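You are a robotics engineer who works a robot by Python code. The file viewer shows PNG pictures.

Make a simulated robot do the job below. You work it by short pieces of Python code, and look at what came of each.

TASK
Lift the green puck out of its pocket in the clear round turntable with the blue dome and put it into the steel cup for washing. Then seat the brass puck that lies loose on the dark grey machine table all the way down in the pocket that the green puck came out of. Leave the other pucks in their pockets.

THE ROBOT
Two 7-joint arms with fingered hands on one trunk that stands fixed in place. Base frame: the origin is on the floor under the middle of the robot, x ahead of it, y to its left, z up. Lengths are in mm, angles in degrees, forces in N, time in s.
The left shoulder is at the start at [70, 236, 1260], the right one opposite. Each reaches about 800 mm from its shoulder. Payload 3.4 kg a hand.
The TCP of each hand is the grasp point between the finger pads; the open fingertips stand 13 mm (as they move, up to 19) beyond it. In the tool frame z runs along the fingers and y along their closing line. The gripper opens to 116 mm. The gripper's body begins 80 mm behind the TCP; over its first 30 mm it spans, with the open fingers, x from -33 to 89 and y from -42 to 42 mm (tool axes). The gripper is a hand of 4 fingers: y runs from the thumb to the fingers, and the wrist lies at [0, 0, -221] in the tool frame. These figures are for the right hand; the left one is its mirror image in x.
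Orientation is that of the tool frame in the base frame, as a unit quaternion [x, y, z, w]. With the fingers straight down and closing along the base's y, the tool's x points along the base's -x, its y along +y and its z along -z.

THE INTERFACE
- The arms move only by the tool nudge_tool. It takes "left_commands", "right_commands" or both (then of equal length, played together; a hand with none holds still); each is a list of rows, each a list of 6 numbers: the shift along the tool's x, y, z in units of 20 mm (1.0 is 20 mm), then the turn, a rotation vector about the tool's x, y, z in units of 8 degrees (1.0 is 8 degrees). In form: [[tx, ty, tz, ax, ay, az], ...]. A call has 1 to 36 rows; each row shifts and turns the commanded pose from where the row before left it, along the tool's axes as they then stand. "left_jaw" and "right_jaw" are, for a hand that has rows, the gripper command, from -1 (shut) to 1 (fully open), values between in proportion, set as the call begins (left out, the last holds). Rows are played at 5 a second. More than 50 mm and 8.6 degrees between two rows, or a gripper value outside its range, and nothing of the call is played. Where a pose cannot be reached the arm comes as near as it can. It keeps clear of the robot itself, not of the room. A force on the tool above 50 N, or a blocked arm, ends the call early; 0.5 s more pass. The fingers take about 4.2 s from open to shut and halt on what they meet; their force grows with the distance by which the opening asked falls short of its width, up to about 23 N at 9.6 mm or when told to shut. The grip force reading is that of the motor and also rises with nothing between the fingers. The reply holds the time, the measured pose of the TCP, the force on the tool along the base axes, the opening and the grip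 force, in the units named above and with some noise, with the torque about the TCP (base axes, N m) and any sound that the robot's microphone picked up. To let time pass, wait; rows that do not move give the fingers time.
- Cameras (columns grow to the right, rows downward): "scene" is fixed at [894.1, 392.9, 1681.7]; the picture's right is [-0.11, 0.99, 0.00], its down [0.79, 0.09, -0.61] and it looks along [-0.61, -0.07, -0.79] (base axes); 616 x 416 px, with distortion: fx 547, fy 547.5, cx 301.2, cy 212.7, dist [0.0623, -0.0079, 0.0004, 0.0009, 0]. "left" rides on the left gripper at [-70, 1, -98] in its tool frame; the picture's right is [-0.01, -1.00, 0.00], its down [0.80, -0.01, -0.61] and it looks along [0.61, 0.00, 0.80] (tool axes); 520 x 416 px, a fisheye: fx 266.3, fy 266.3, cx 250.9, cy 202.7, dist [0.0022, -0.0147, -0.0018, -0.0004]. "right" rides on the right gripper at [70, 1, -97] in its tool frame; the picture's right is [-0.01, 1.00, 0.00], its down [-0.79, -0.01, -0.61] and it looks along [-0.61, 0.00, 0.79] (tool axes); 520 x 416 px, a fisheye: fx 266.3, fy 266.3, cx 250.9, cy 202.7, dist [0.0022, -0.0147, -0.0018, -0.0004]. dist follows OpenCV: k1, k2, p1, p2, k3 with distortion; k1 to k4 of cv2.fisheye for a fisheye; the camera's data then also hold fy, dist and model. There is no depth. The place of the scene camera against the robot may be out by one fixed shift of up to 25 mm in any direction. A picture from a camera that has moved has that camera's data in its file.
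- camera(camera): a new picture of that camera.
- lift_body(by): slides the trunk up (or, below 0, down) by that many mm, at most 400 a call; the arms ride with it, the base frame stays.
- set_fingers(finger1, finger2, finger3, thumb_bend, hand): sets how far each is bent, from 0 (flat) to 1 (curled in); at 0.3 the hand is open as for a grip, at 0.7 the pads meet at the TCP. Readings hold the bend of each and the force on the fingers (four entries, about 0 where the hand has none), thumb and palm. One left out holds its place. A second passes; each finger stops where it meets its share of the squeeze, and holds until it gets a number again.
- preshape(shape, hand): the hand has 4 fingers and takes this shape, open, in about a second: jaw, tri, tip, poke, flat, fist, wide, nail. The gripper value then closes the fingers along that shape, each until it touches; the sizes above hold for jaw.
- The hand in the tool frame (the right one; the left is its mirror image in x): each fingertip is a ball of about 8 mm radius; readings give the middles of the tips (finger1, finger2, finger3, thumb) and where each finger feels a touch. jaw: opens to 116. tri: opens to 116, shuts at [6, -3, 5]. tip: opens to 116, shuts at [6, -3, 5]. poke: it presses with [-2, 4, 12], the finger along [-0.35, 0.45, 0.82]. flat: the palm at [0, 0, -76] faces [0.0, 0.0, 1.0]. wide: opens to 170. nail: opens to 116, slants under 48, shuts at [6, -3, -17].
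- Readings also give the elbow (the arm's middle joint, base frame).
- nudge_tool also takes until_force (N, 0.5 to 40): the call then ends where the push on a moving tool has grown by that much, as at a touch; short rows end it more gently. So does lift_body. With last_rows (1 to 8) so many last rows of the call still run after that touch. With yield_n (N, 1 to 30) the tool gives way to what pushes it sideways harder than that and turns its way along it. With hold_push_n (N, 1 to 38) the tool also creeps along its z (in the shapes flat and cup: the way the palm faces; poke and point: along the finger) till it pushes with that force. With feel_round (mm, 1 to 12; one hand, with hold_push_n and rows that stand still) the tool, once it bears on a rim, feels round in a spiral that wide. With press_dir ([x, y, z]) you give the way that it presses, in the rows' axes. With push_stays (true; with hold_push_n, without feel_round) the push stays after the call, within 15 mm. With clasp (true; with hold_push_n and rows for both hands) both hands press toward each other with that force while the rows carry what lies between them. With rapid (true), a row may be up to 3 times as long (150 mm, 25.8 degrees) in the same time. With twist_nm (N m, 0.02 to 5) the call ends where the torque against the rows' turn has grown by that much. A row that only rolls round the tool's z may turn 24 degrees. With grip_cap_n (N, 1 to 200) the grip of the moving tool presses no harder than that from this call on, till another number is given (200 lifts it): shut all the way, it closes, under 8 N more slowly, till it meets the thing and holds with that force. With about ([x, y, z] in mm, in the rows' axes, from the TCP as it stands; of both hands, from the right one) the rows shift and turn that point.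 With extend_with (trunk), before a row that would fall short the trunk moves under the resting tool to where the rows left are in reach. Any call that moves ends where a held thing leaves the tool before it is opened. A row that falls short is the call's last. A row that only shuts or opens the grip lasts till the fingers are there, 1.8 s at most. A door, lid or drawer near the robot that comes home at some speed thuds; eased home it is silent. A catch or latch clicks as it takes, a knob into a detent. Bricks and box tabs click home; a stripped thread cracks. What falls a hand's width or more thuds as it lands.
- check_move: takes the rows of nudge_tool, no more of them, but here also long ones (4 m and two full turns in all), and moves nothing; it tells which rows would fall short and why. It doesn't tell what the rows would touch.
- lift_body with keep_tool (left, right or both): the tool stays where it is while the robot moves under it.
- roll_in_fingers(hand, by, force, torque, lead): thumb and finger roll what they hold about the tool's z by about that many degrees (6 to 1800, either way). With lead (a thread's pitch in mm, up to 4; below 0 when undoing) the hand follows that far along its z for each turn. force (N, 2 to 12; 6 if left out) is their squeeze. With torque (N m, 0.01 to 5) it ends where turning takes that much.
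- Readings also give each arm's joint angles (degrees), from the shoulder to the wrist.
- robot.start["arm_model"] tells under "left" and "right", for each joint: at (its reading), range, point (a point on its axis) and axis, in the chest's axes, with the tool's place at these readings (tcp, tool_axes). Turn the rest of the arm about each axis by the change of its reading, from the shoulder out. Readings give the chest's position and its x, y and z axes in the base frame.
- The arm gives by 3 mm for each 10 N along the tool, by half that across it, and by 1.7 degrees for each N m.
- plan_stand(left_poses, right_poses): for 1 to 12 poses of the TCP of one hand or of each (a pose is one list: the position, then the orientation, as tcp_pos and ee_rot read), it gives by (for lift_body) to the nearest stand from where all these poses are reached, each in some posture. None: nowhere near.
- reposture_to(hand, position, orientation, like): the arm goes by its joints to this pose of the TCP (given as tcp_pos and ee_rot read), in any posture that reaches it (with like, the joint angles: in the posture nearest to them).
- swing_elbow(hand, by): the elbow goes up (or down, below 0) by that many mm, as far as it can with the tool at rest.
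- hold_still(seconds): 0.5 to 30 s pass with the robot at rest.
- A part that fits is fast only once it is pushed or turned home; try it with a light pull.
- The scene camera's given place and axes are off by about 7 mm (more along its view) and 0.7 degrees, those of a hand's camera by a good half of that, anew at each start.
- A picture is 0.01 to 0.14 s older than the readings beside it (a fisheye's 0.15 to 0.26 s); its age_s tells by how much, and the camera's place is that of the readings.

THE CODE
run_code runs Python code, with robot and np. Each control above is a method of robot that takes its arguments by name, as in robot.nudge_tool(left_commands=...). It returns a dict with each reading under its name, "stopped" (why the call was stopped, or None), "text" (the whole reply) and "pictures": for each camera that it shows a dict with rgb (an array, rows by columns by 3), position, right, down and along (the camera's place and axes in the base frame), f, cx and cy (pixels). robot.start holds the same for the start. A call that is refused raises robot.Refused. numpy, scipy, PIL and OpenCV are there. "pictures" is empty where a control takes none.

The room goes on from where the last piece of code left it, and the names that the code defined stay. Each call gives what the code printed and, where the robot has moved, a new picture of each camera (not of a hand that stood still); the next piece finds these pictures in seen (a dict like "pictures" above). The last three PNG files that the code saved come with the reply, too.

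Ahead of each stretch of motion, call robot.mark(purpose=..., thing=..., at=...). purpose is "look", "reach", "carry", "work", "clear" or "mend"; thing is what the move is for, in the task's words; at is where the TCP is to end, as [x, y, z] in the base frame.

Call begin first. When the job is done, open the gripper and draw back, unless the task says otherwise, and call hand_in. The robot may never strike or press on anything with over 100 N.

Request:
begin()

```text
The code runs in /workdir/runs/start0.
clock: 0.0
left_tcp_pos: [336.7, 430.3, 1260.8]
left_ee_rot: [0.0, 1.0, -0.001, 0.0]
left_force: [0.0, -0.8, 0.1]
left_wrist_torque: [0.02, 0.01, -0.03]
left_width: 116.1
left_gripper_force: 0.0
left_shape: jaw
left_bend: [0.3, 0.3, 0.3, 0.3]
left_finger forces: [0.0, 0.1, 0.0, 0.0, 0.0, 0.1]
left_fingertips: [[-19.0, 65.8, 4.5], [19.6, 65.5, 4.7], [19.0, -66.0, 5.6], [-20.0, -66.9, 5.0]]
left_joint angles: [21.1, 129.6, -6.1, 105.7, -49.3, 96.3, -81.7]
left_elbow: [32.7, 448.2, 1429.3]
right_tcp_pos: [406.4, 64.5, 1226.3]
right_ee_rot: [0.0, 1.0, -0.001, -0.001]
right_force: [-1.1, -0.5, 0.1]
right_wrist_torque: [0.01, -0.02, 0.0]
right_width: 115.7
right_gripper_force: 0.0
right_shape: jaw
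right_bend: [0.3, 0.3, 0.3, 0.3]
right_finger forces: [0.0, 0.0, 0.0, 0.0, 0.0, 0.0]
right_fingertips: [[18.4, 66.2, 5.3], [-19.2, 66.5, 5.0], [-19.1, -66.1, 5.0], [18.8, -65.9, 4.7]]
right_joint angles: [104.1, 0.5, -71.3, 77.5, 100.5, -110.9, -8.8]
right_elbow: [334.1, -210.1, 1336.6]
trunk travel left (down, up): [-766.0, 174.0]
chest position: [2.7, 0.7, 1259.9]
chest axes: [[1.0, 0.0004, -0.0021], [-0.0004, 1.0, -0.0017], [0.0021, 0.0017, 1.0]]
at 0 s; pictures: scene, right, left
```

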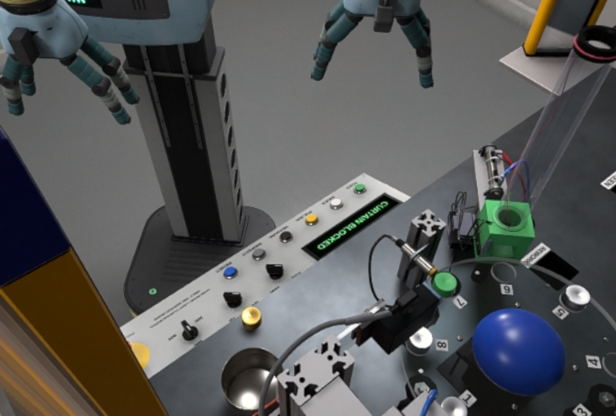

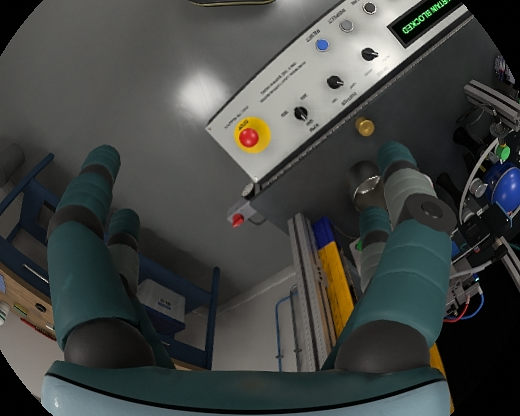

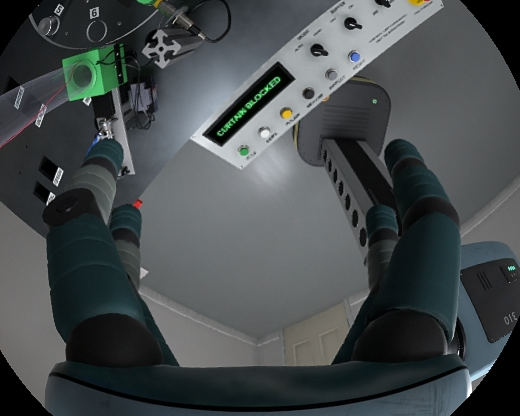

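```python
import cv2, os
from PIL import Image
print(os.getcwd(), os.listdir('.'))
S=robot.start
print(S.keys())
for k,p in S['pictures'].items():
    print(k,{a:(b if a!='rgb' else b.shape) for a,b in p.items()})
print(S['arm_model'])
def crop(p,box,s,name):
    im=Image.fromarray(p['rgb']).crop(box)
    im=im.resize((im.width*s,im.height*s),Image.BICUBIC); im.save(name)
P0=S['pictures']
crop(P0['scene'],(0,0,616,416),2,'a.png')
crop(P0['scene'],(340,180,616,416),5,'b.png')
crop(P0['right'],(320,60,520,330),5,'c.png')
```

```text
/workdir/runs/start0 ['now.json', '.link', '.new', '.mark', '.shown', 'printed.txt', 'pics']
dict_keys(['stopped', 'text', 'clock', 'left_tcp_pos', 'left_ee_rot', 'left_force', 'left_wrist_torque', 'left_width', 'left_gripper_force', 'left_shape', 'left_bend', 'left_finger forces', 'left_fingertips', 'left_joint angles', 'left_elbow', 'right_tcp_pos', 'right_ee_rot', 'right_force', 'right_wrist_torque', 'right_width', 'right_gripper_force', 'right_shape', 'right_bend', 'right_finger forces', 'right_fingertips', 'right_joint angles', 'right_elbow', 'trunk travel left (down, up)', 'chest position', 'chest axes', 'pictures', 'arm_model'])
scene {'position': array([ 894.1,  392.9, 1681.7]), 'right': array([-0.1113,  0.9938,  0.    ]), 'down': array([ 0.7874,  0.0882, -0.6101]), 'along': array([-0.6063, -0.0679, -0.7923]), 'f': 547.0, 'cx': 301.2, 'cy': 212.7, 'fy': 547.5, 'dist': array([ 0.0623, -0.0079,  0.0004,  0.0009,  0.    ]), 'model': 'radial', 'age_s': 0.085, 'rgb': (416, 616, 3)}
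right {'position': array([ 336.7,   65.1, 1324.9]), 'right': array([9.3e-03, 1.0e+00, 1.0e-04]), 'down': array([ 0.7957, -0.0076,  0.6058]), 'along': array([ 0.6057, -0.0055, -0.7957]), 'f': 266.3, 'cx': 250.9, 'cy': 202.7, 'fy': 266.3, 'dist': array([ 0.0022, -0.0147, -0.0018, -0.0004]), 'model': 'fisheye', 'age_s': 0.235, 'rgb': (416, 520, 3)}
left {'position': array([ 407.4,  430.9, 1356.9]), 'right': array([ 1.090e-02, -9.999e-01,  8.000e-04]), 'down': array([-0.7945, -0.0082,  0.6072]), 'along': array([-0.6071, -0.0072, -0.7946]), 'f': 266.3, 'cx': 250.9, 'cy': 202.7, 'fy': 266.3, 'dist': array([ 0.0022, -0.0147, -0.0018, -0.0004]), 'model': 'fisheye', 'age_s': 0.175, 'rgb': (416, 520, 3)}
{'left': {'at': [21.14, 129.65, -6.12, 105.66, -49.27, 96.31, -81.73], 'range': [[-66.0, 170.0], [-23.0, 147.0], [-147.0, 147.0], [2.0, 144.0], [-164.0, 164.0], [-115.0, 115.0], [-172.0, 172.0]], 'point': [[67.4, 167.1, 0.5], [67.4, 234.0, 0.6], [48.4, 297.1, 49.5], [31.5, 446.2, 171.8], [128.1, 454.1, 201.3], [331.0, 424.7, 224.6], [331.2, 424.8, 169.6]], 'axis': [[0.0, -1.0, -0.0017], [0.932, -0.0006, 0.3625], [0.2313, -0.769, -0.596], [0.1782, 0.6357, -0.7511], [-0.9834, 0.1426, -0.1126], [0.1432, 0.9897, 0.0029], [-0.0032, -0.0024, 1.0]], 'slides': [False, False, False, False, False, False, False], 'tcp': [331.7, 425.2, 3.2], 'tool_axes': [[-1.0, -0.0006, -0.0032], [-0.0006, 1.0, 0.0024], [0.0032, 0.0024, -1.0]]}, 'right': {'at': [104.15, 0.54, -71.34, 77.47, 100.49, -110.93, -8.8], 'range': [[-66.0, 170.0], [-23.0, 147.0], [-147.0, 147.0], [2.0, 144.0], [-164.0, 164.0], [-115.0, 115.0], [-172.0, 172.0]], 'point': [[67.4, -171.3, -0.1], [67.4, -238.2, -0.2], [146.9, -239.0, 20.1], [330.4, -213.7, 76.2], [371.7, -130.3, 116.1], [401.0, 60.0, 190.4], [401.1, 60.1, 135.4]], 'axis':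 [[0.0, -1.0, -0.0017], [0.2465, 0.0016, -0.9692], [0.9691, -0.0098, 0.2464], [-0.2364, -0.3215, 0.9169], [0.1416, 0.9222, 0.3599], [0.9882, -0.1528, 0.0027], [0.0031, 0.0024, -1.0]], 'slides': [False, False, False, False, False, False, False], 'tcp': [401.7, 60.5, -31.0], 'tool_axes': [[-1.0, -0.0001, -0.0031], [-0.0001, 1.0, 0.0024], [0.0031, 0.0024, -1.0]]}}
at 0 s; pictures: a.png, b.png, c.png
```

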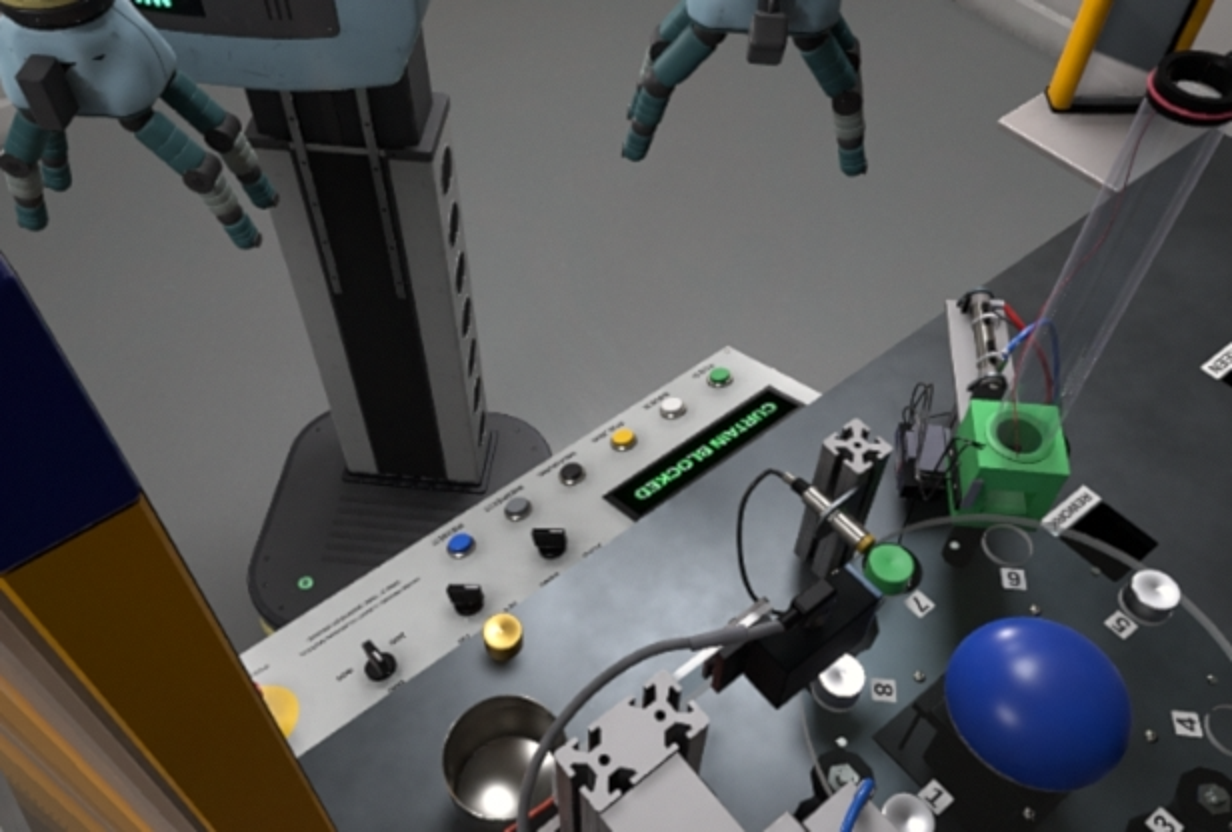

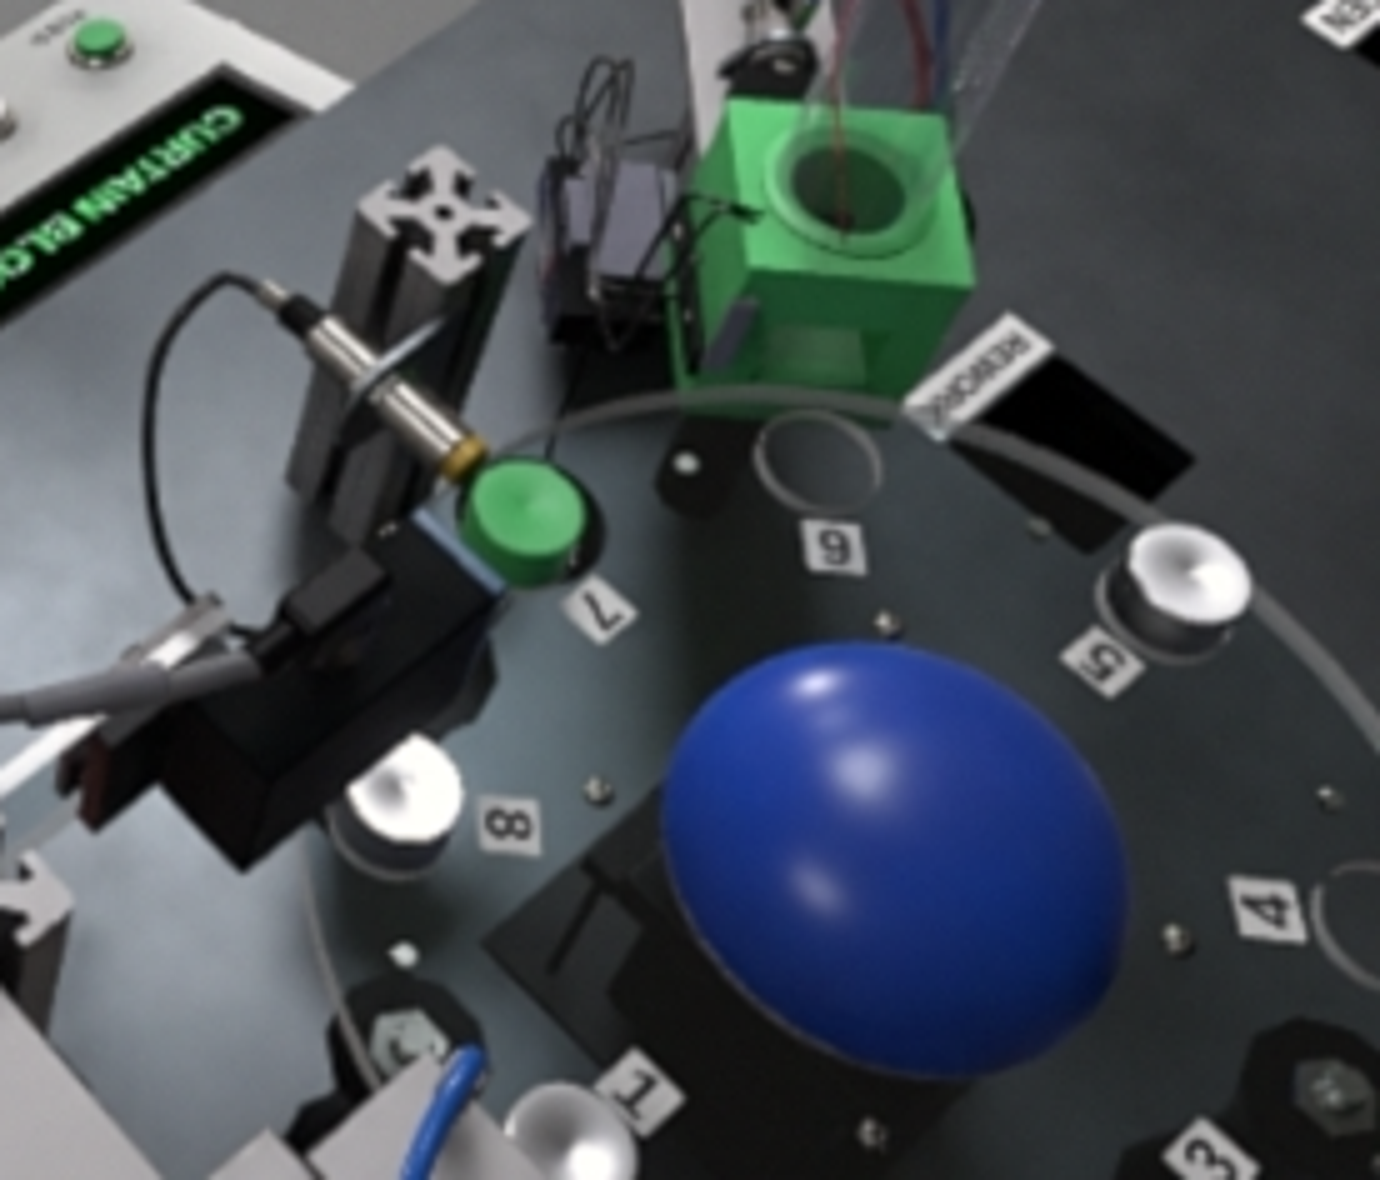

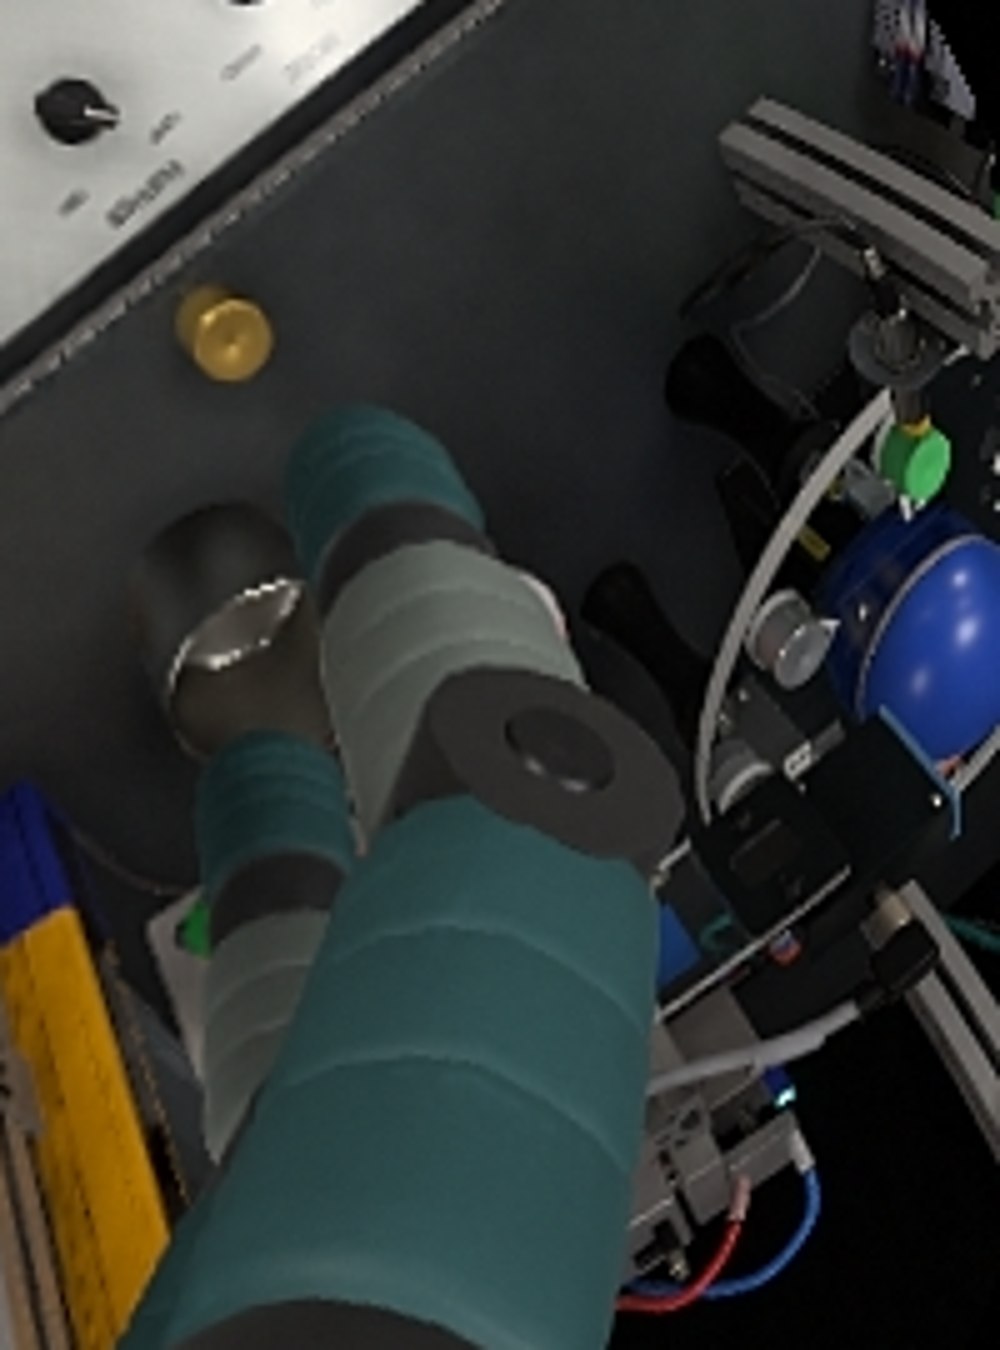

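```python
crop(P0['left'],(0,0,260,200),5,'a.png')
crop(P0['scene'],(160,240,420,416),5,'b.png')
crop(P0['left'],(200,0,460,200),5,'c.png')
```

```text
at 0 s; pictures: a.png, b.png, c.png
```

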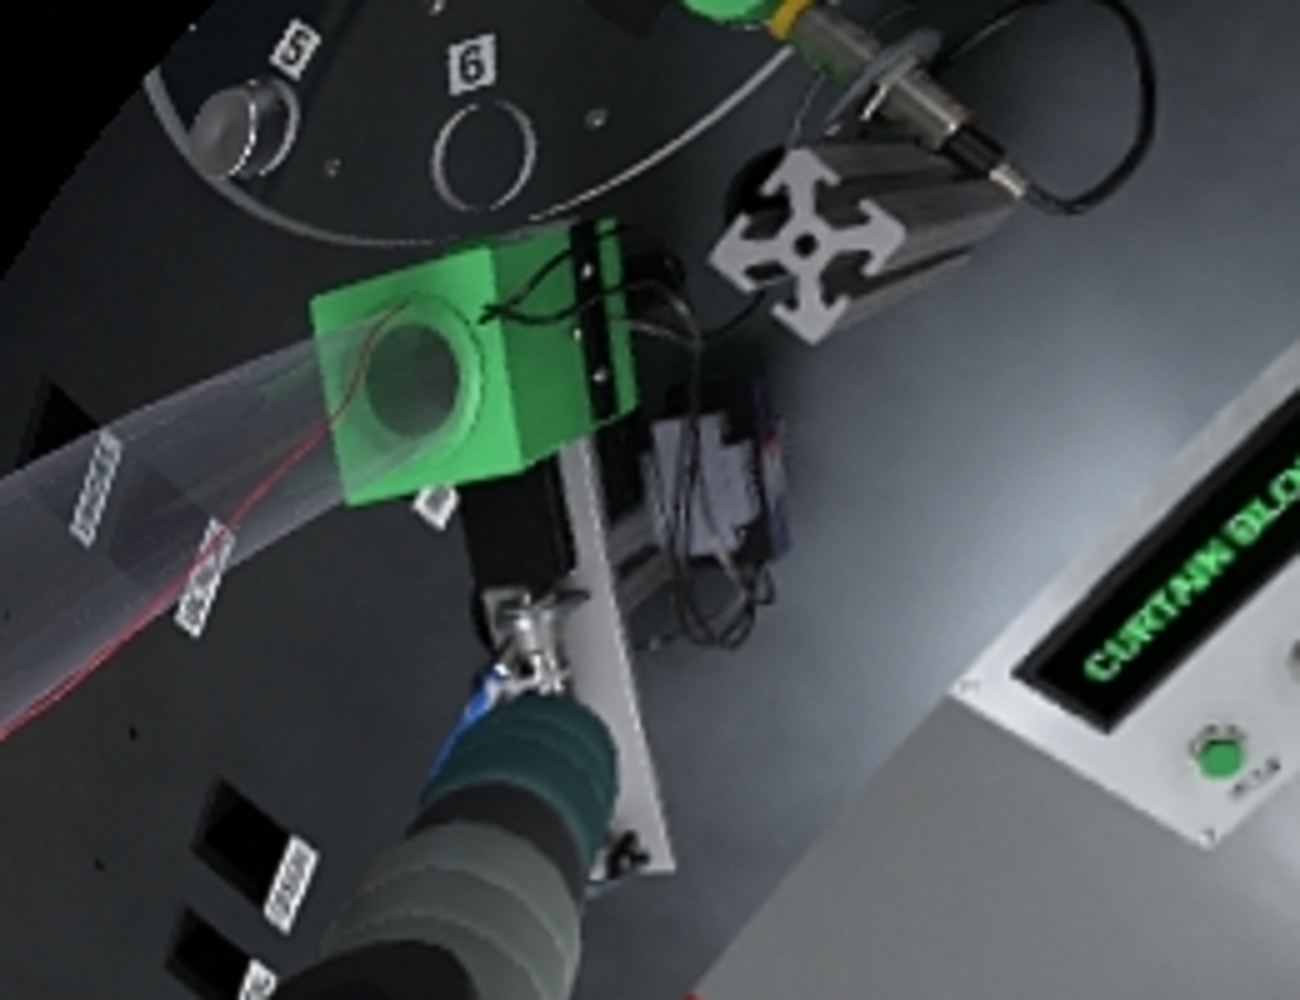

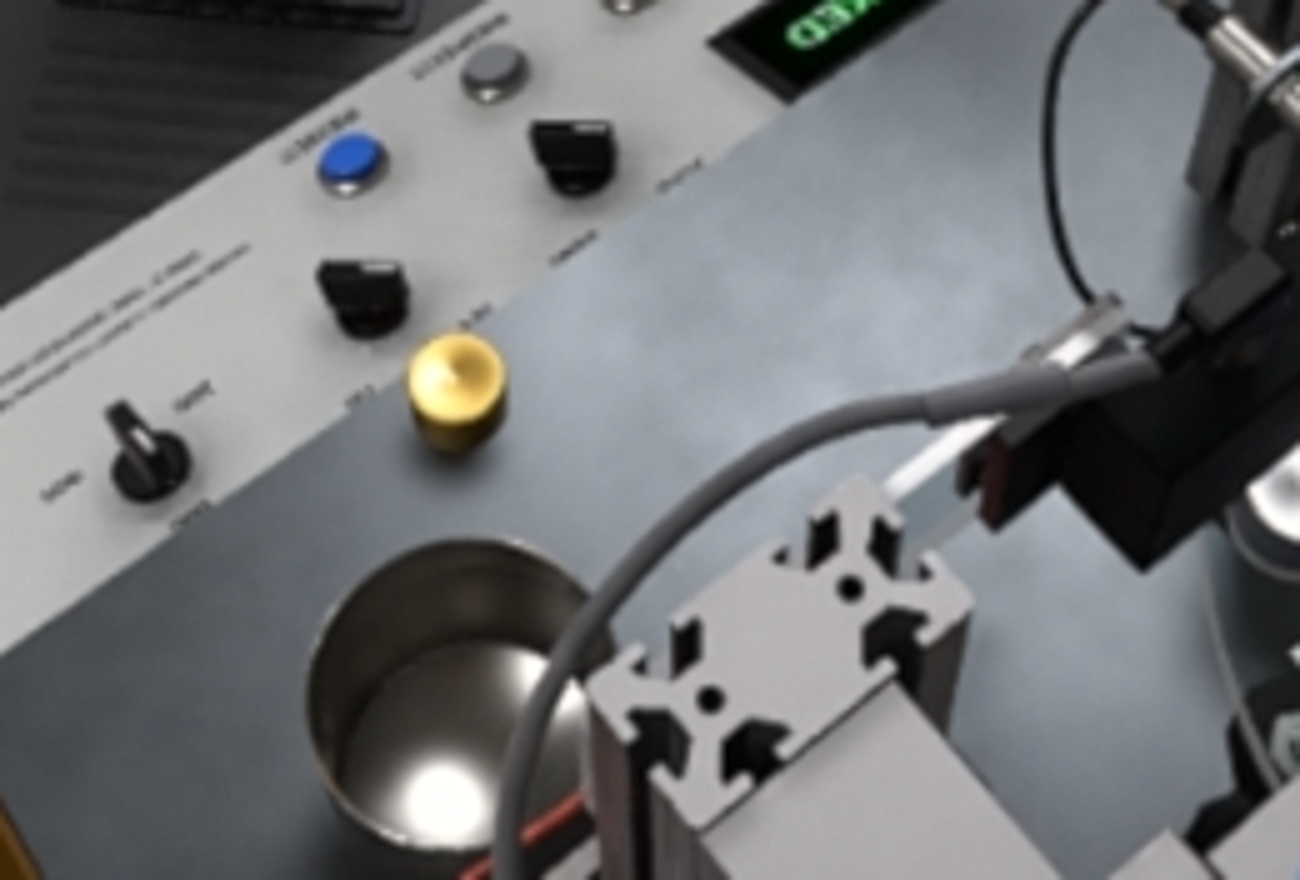

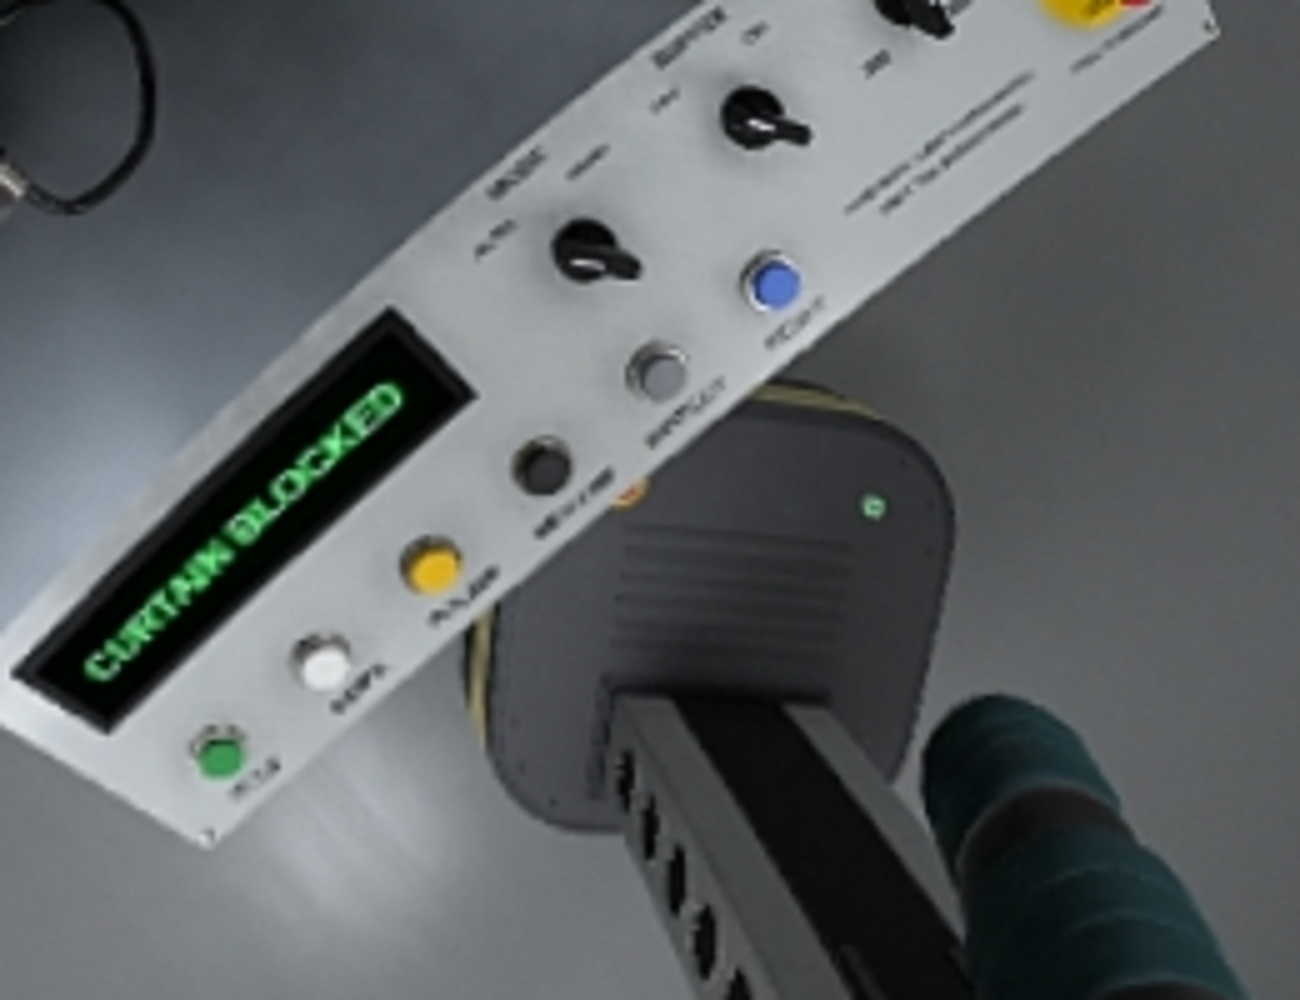

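```python
from scipy.spatial.transform import Rotation as Rot
from scipy.optimize import least_squares
def Rm(p): 
    M=np.array([p['right'],p['down'],p['along']]).T
    u,s,vt=np.linalg.svd(M); return u@vt
def K(p): return np.array([[p['f'],0,p['cx']],[0,p['fy'],p['cy']],[0,0,1.]])
def ray(p,uv):
    uv=np.array(uv,float)
    if p['model']=='fisheye':
        x=(uv[0]-p['cx'])/p['f']; y=(uv[1]-p['cy'])/p['fy']; td=np.hypot(x,y); k=p['dist']; t=td
        for i in range(30): t=td/(1+k[0]*t**2+k[1]*t**4+k[2]*t**6+k[3]*t**8)
        d=np.array([np.sin(t)*x/td,np.sin(t)*y/td,np.cos(t)])
    else:
        n=cv2.undistortPoints(uv.reshape(1,1,2),K(p),p['dist']).ravel(); d=np.array([n[0],n[1],1]); d/=np.linalg.norm(d)
    return Rm(p)@d
def proj(p,X):
    X=np.atleast_2d(np.array(X,float)); c=(X-p['position'])@Rm(p)
    if p['model']=='fisheye':
        r=np.hypot(c[:,0],c[:,1])+1e-12; t=np.arctan2(r,c[:,2]); k=p['dist']
        td=t*(1+k[0]*t**2+k[1]*t**4+k[2]*t**6+k[3]*t**8)
        return np.c_[p['cx']+p['f']*td*c[:,0]/r,p['cy']+p['fy']*td*c[:,1]/r]
    return cv2.projectPoints(c,np.zeros(3),np.zeros(3),K(p),p['dist'])[0].reshape(-1,2)
def tri(obs):
    A=np.zeros((3,3));b=np.zeros(3)
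    for p,uv in obs:
        d=ray(p,uv);M=np.eye(3)-np.outer(d,d);A+=M;b+=M@p['position']
    X=np.linalg.solve(A,b)
    return X,[np.round(proj(p,X)[0]-uv,1) for p,uv in obs]
def onz(p,uv,z):
    d=ray(p,uv);return p['position']+d*(z-p['position'][2])/d[2]
def avg(cam,n=8):
    ps=[robot.camera(camera=cam)['pictures'][cam] for i in range(n)]
    q=dict(ps[-1]); q['rgb']=np.clip(np.mean([x['rgb'].astype(float) for x in ps],0),0,255).astype(np.uint8)
    for k in ['position','right','down','along']: q[k]=np.mean([x[k] for x in ps],0)
    return q
A0={c:avg(c) for c in ['scene','left','right']}
for c in A0: print(c,A0[c]['position'],A0[c]['along'])
def view(p,box,s,name,gamma=1.0,pts=None,step=10,lines=None):
    a=p['rgb'].astype(float)/255; a=(a**gamma*255).astype(np.uint8)
    im=Image.fromarray(a).crop(box); im=np.array(im.resize((im.width*s,im.height*s),Image.LANCZOS))
    f=lambda u,v:(int(round((u-box[0]+.5)*s)),int(round((v-box[1]+.5)*s)))
    for u in range(-(-box[0]//step)*step,box[2],step):
        x=f(u,0)[0]; cv2.line(im,(x,0),(x,8),(255,255,0),1); cv2.putText(im,str(u),(x-12,20),0,.4,(255,255,0),1)
    for v in range(-(-box[1]//step)*step,box[3],step):
        y=f(0,v)[1]; cv2.line(im,(0,y),(8,y),(255,255,0),1); cv2.putText(im,str(v),(10,y+4),0,.4,(255,255,0),1)
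    if pts is not None:
        for u,v in pts: cv2.circle(im,f(u,v),2,(255,0,255),-1)
    if lines is not None:
        for L in lines:
            cv2.polylines(im,[np.array([f(u,v) for u,v in L])],False,(255,0,255),1)
    Image.fromarray(im).save(name)
def c2(box,s,x,y): return (box[0]+x/s-.5,box[1]+y/s-.5)
sc,le,ri=A0['scene'],A0['left'],A0['right']
sb=lambda x,y:c2((340,180),5,x,y); sa=lambda x,y:c2((160,240),5,x,y); s2=lambda x,y:c2((0,0),2,x,y)
la=lambda x,y:c2((0,0),5,x,y); lc=lambda x,y:c2((200,0),5,x,y); rc=lambda x,y:c2((320,60),5,x,y)
F={'blue':[(sc,sa(351,157)),(le,lc(775,285)),(ri,(321.5,44))],
'post':[(sc,sb(444,212)),(le,la(806,243))],
'green':[(sc,sb(526,508)),(ri,rc(927,465))],
'brass':[(sc,sa(456,377)),(ri,rc(232,340))],
'l6':[(sc,sb(833,547)),(le,la(472,64))],
'l5':[(sc,sb(1102,660)),(le,la(295,48))],
'p5':[(sc,sb(1189,573)),(le,la(218,132))],
'p8':[(sc,sb(405,787)),(ri,rc(803,652))],
'gbtn':[(sc,sb(99,36)),(le,lc(219,759))],
'gc1':[(sc,sb(973,286)),(le,la(311,301))],
'gc2':[(sc,sb(748,270)),(le,la(492,249))],
'gc3':[(sc,sb(729,100)),(le,la(524,469))],
}
for k,o in F.items():
    X,r=tri(o);print(k,X.round(1),r)
view(ri,(400,40,520,240),6,'a.png',.55)
view(ri,(200,0,520,200),4,'b.png',.8,step=20)
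view(sc,(350,200,490,370),7,'c.png',.6)
```

```text
scene [ 894.1  392.9 1681.7] [-0.6063 -0.0679 -0.7923]
left [ 407.4  430.9 1356.9] [-0.6071 -0.0072 -0.7946]
right [ 336.7   65.1 1324.9] [ 0.6057 -0.0055 -0.7957]
blue [362.9 201.8 782.8] [array([3.1, 1.1]), array([2. , 2.1]), array([-0.8,  1.4])]
post [ 391.5  531.3 1033.3] [array([ 4.2, -1. ]), array([ 5. , -1.5])]
green [467.8 554.3 999.5] [array([ 1.7, -2.1]), array([-1.5,  0.5])]
brass [499.  270.6 890.1] [array([ 1.9, -1.2]), array([-1.6,  0.8])]
l6 [464.5 646.3 989.1] [array([ 4.3, -1.7]), array([ 4., -2.])]
l5 [491.9 714.3 989.4] [array([ 4.1, -2. ]), array([ 3.3, -2.1])]
p5 [ 471.4  734.4 1007.1] [array([ 4.2, -2.4]), array([ 3.3, -2.4])]
p8 [558.2 518.4 999.2] [array([ 2. , -2.2]), array([-1.6,  0.5])]
gbtn [123.2 438.8 783.6] [array([3.1, 0.4]), array([2.8, 0.1])]
gc1 [ 405.5  675.3 1041.7] [array([ 3.7, -2.3]), array([ 3.5, -2.6])]
gc2 [ 405.5  615.  1039. ] [array([ 4.1, -1.9]), array([ 4.3, -2.4])]
gc3 [ 345.6  613.4 1042.7] [array([ 3.4, -1.9]), array([ 3.6, -2.3])]
at 0 s; pictures: a.png, b.png, c.png
```

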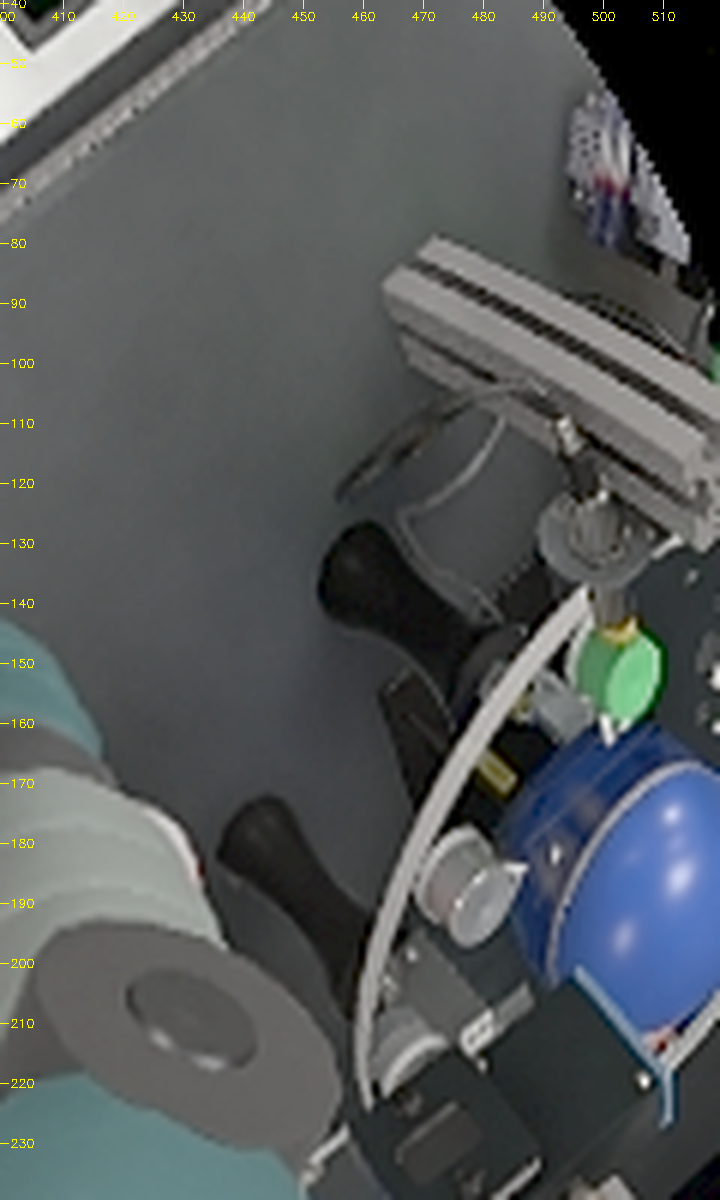

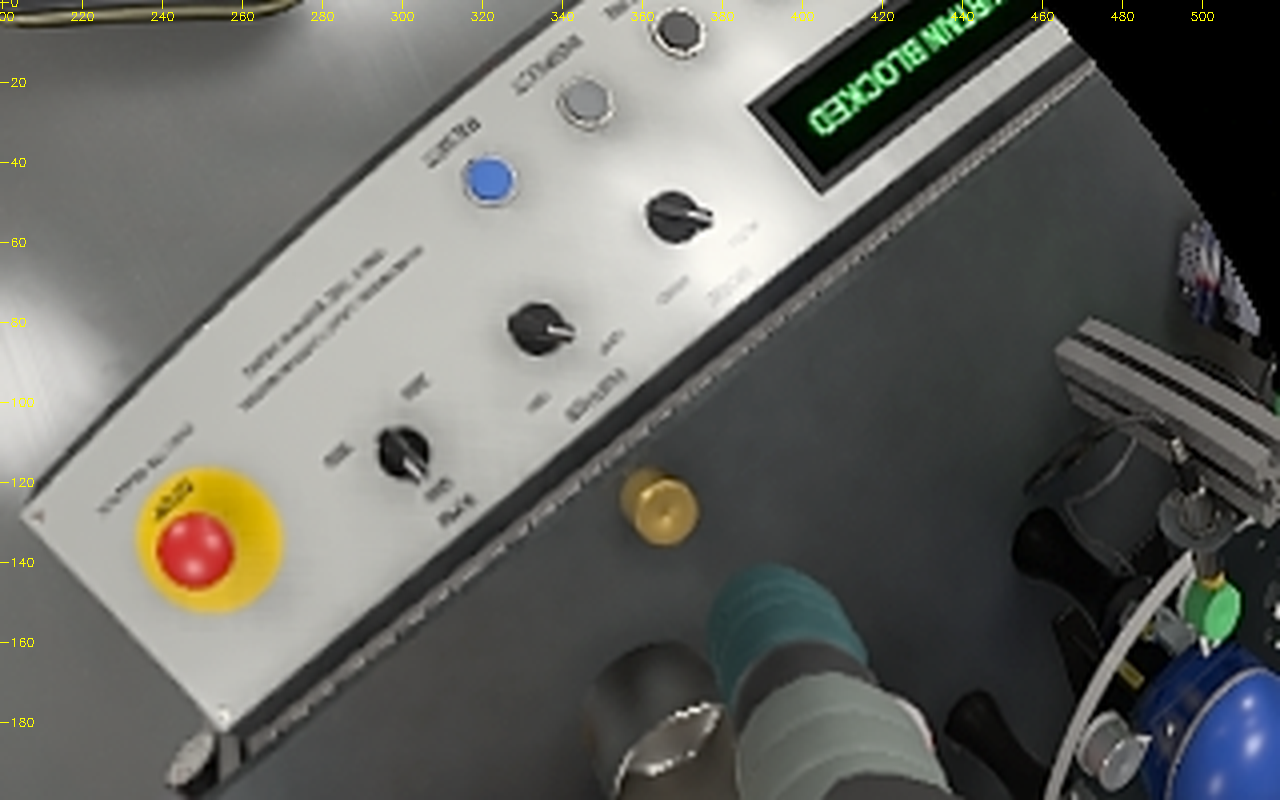

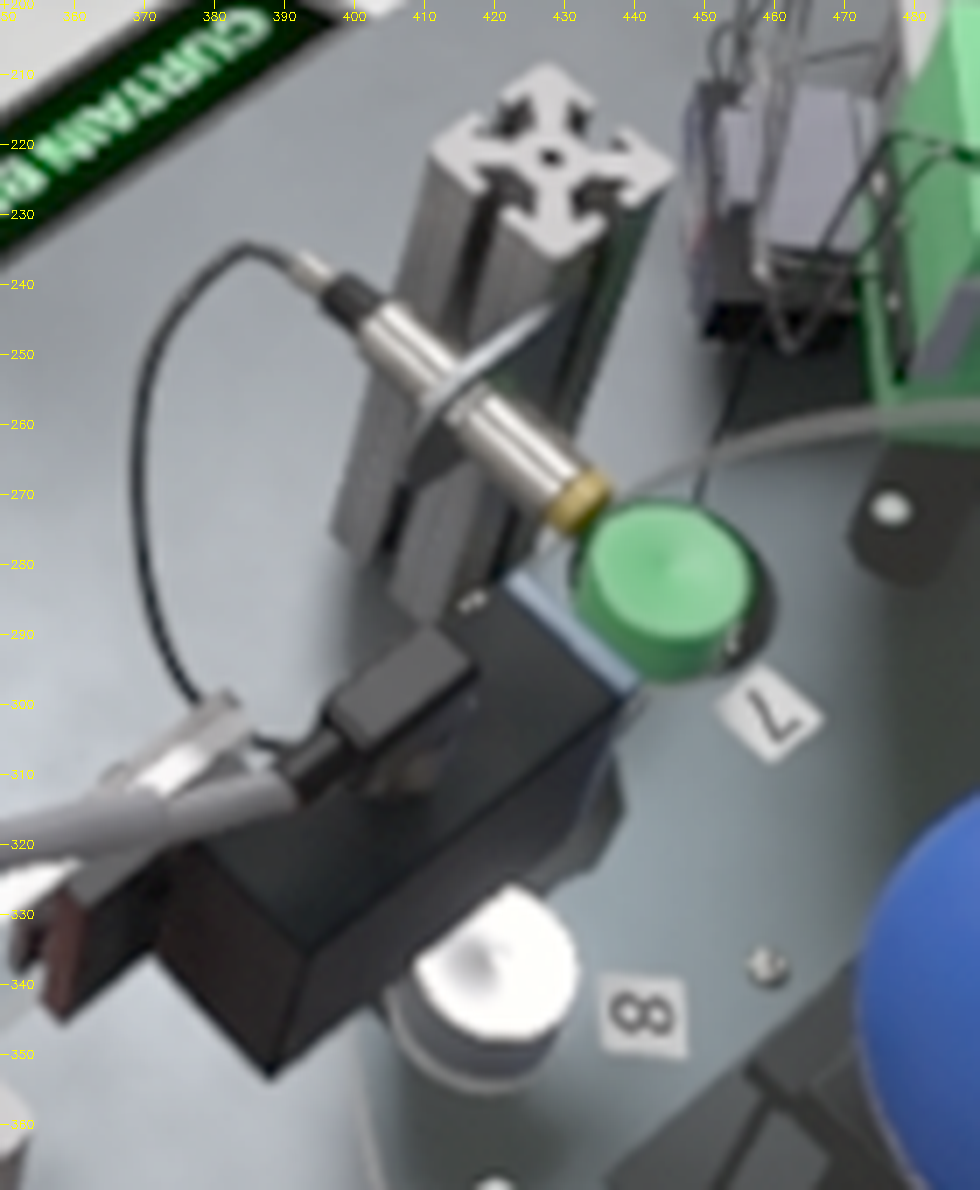

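```python
def tips(r,h):
    R=Rot.from_quat(r[h+'_ee_rot']);return R.apply(np.array(r[h+'_fingertips']))+np.array(r[h+'_tcp_pos'])
tl,tr=tips(S,'left'),tips(S,'right')
print(proj(sc,tl),proj(sc,tr),proj(le,tl),proj(ri,tr))
view(sc,(290,0,450,100),8,'a.png',.7,proj(sc,tl))
view(sc,(0,30,160,140),8,'b.png',.7,proj(sc,tr))
view(le,(0,0,520,416),3,'c.png',.6,proj(le,tl),step=20)
```

```text
[[437.62061278  82.33400647]
 [436.27442373  62.13881862]
 [329.73203898  56.04188494]
 [326.39803932  75.56320137]] [[138.11744298 100.39886665]
 [129.31869673 120.94095054]
 [ 21.70781799 111.52812991]
 [ 34.40748215  90.91913064]] [[109.65970878 158.46217488]
 [129.74889851 220.94625661]
 [370.57125258 221.22170217]
 [393.44203626 159.07274386]] [[389.76857897 155.01637365]
 [372.16778143 216.10068421]
 [131.28565551 218.03969618]
 [111.68744679 157.43041443]]
at 0 s; pictures: a.png, b.png, c.png
```

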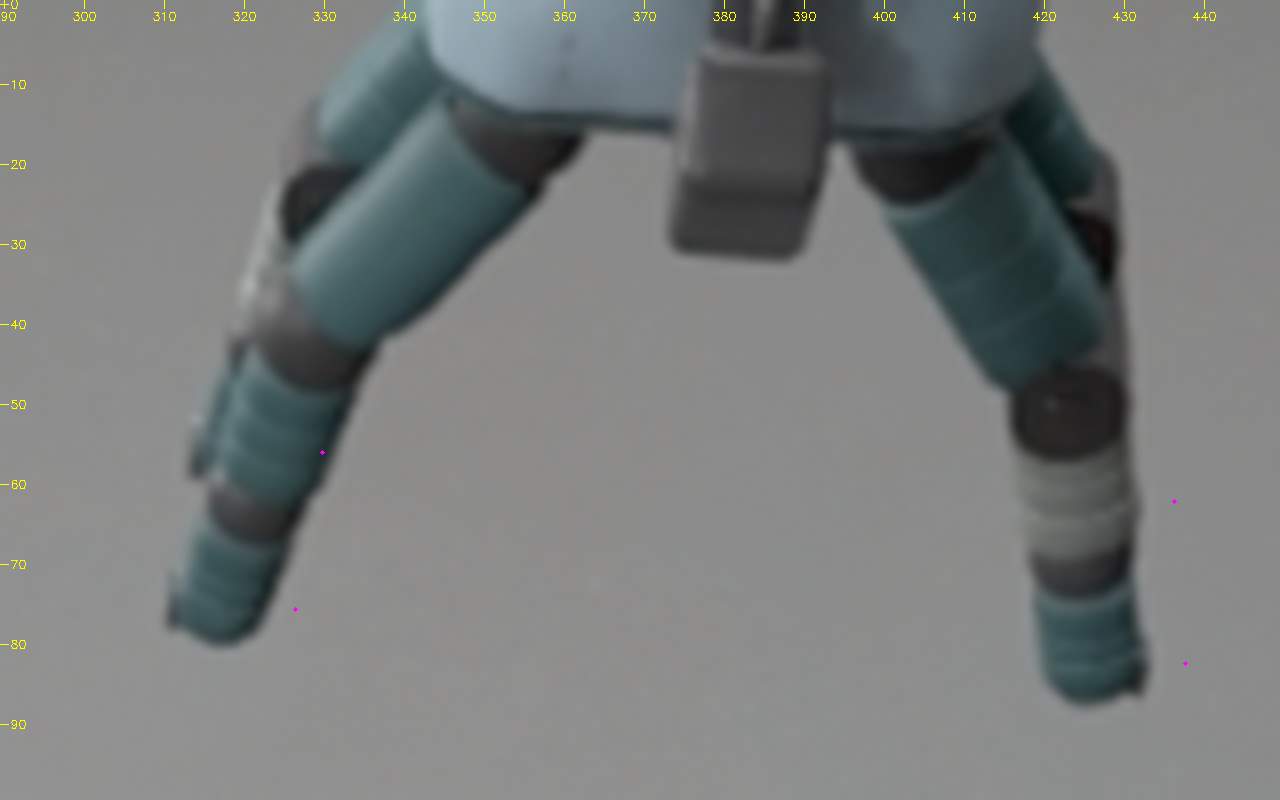

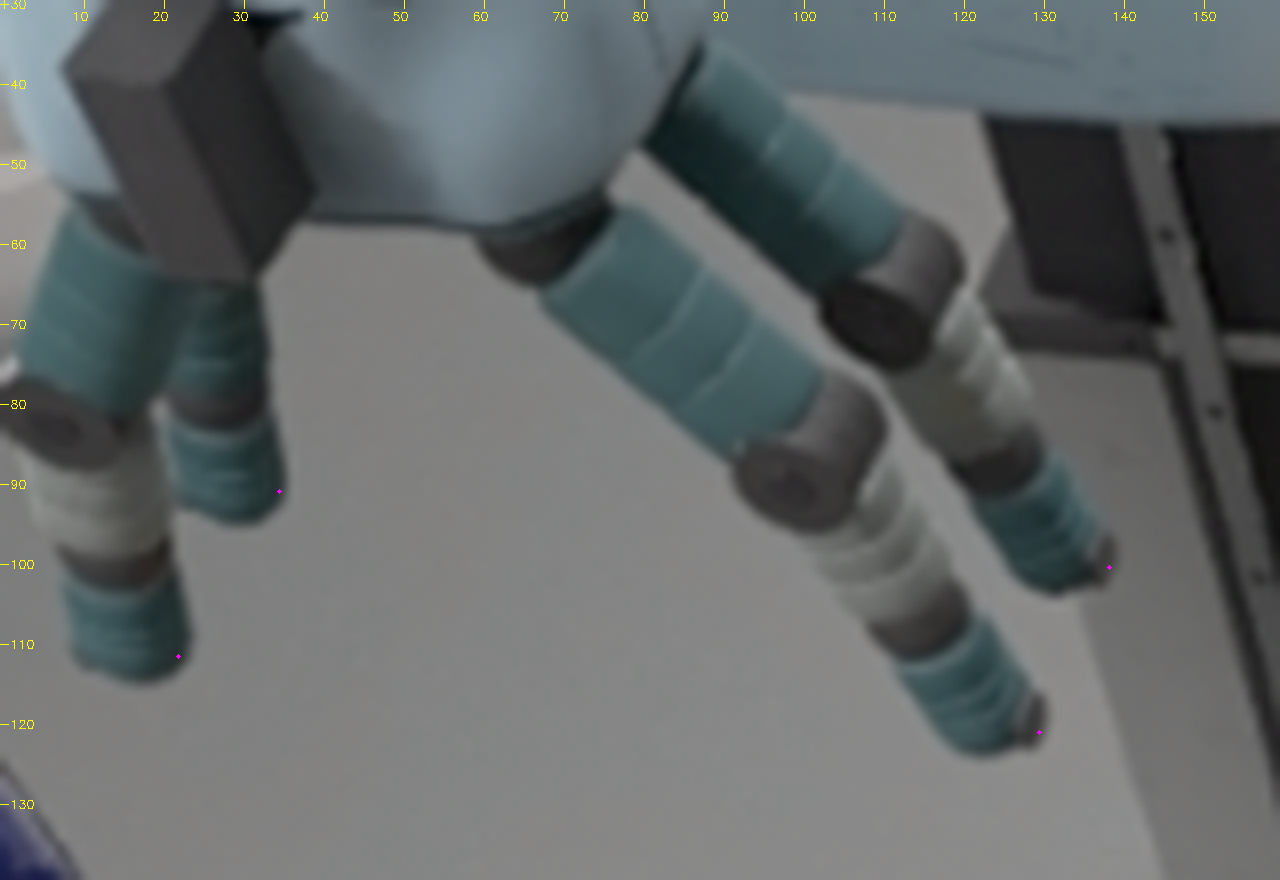

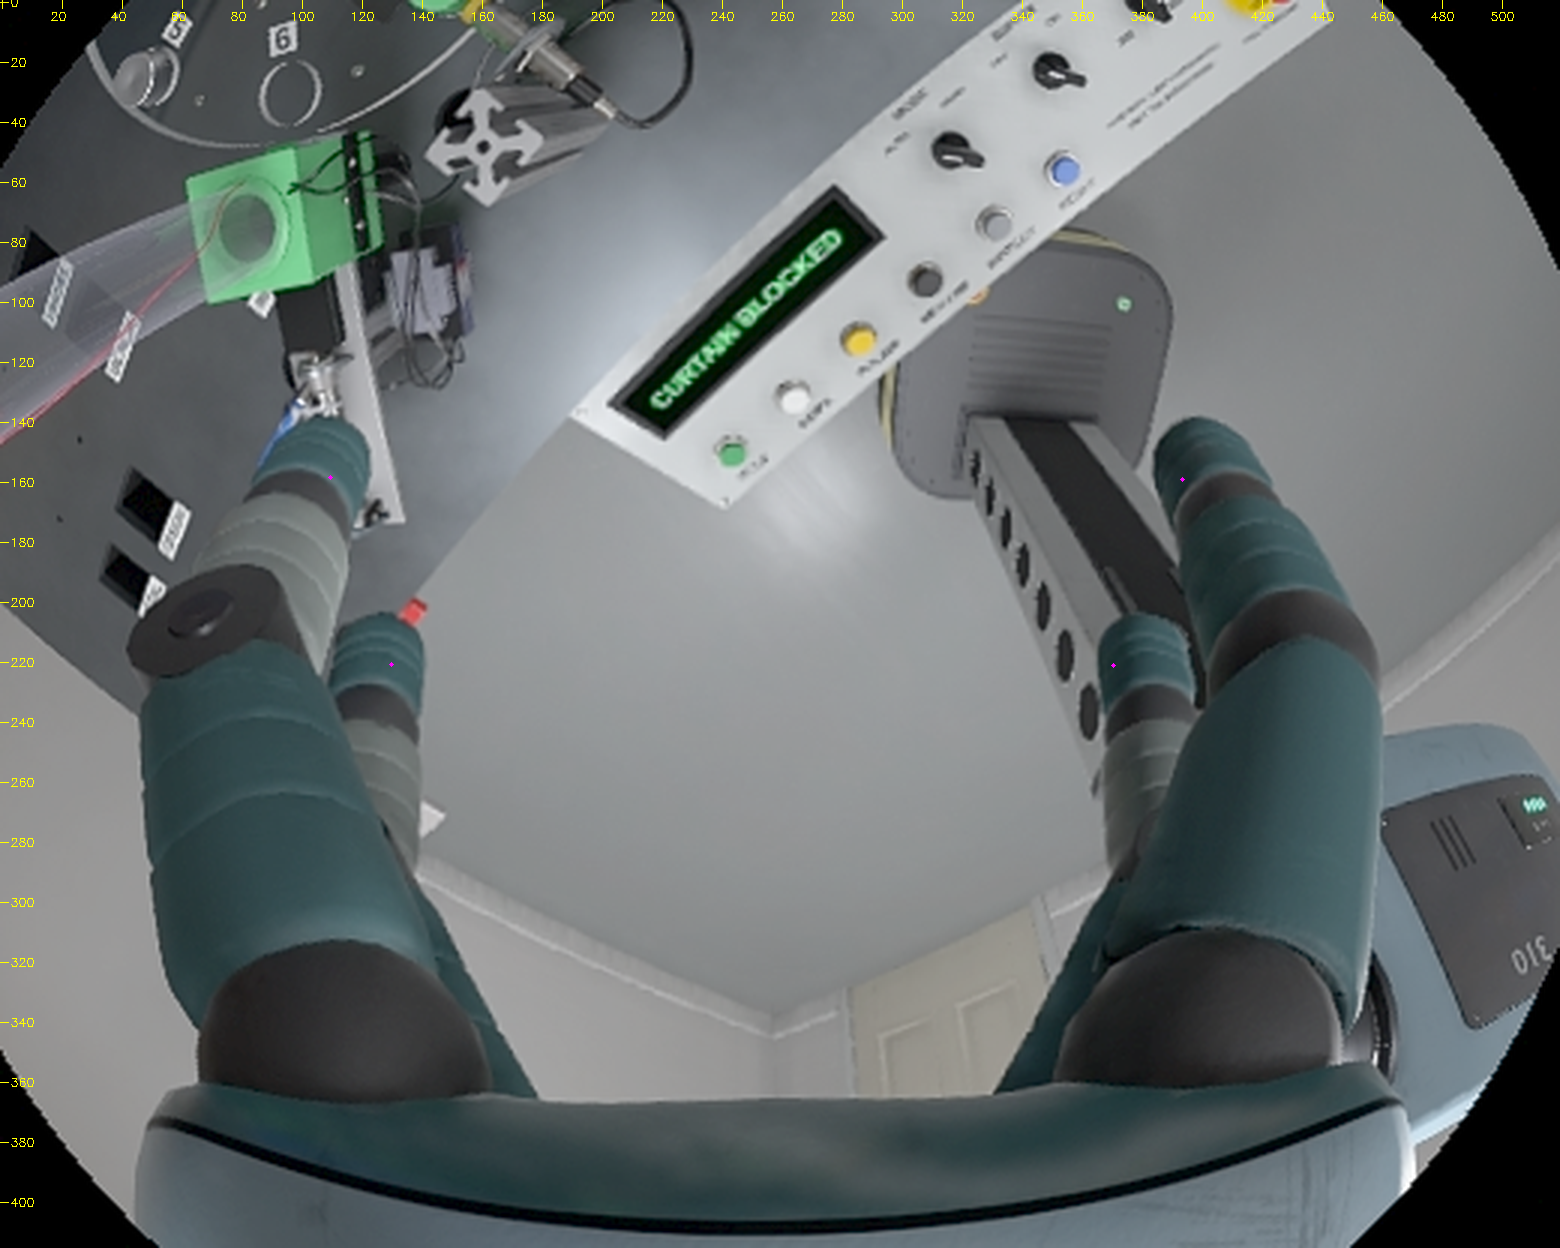

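```python
def sph(p,c,r=8):
    d=c-p['position'];L=np.linalg.norm(d);d/=L;a=np.cross(d,[.3,.5,.8]);a/=np.linalg.norm(a);b=np.cross(d,a)
    t=np.linspace(0,2*np.pi,40);return proj(p,c+r*(np.outer(np.cos(t),a)+np.outer(np.sin(t),b)))
view(ri,(0,0,520,416),3,'a.png',.6,lines=[sph(ri,c) for c in tr],step=20)
view(le,(80,120,440,260),4,'b.png',.6,lines=[sph(le,c) for c in tl],step=20)
view(sc,(110,160,430,400),5,'c.png',.8,step=20)
```

```text
at 0 s; pictures: a.png, b.png, c.png
```

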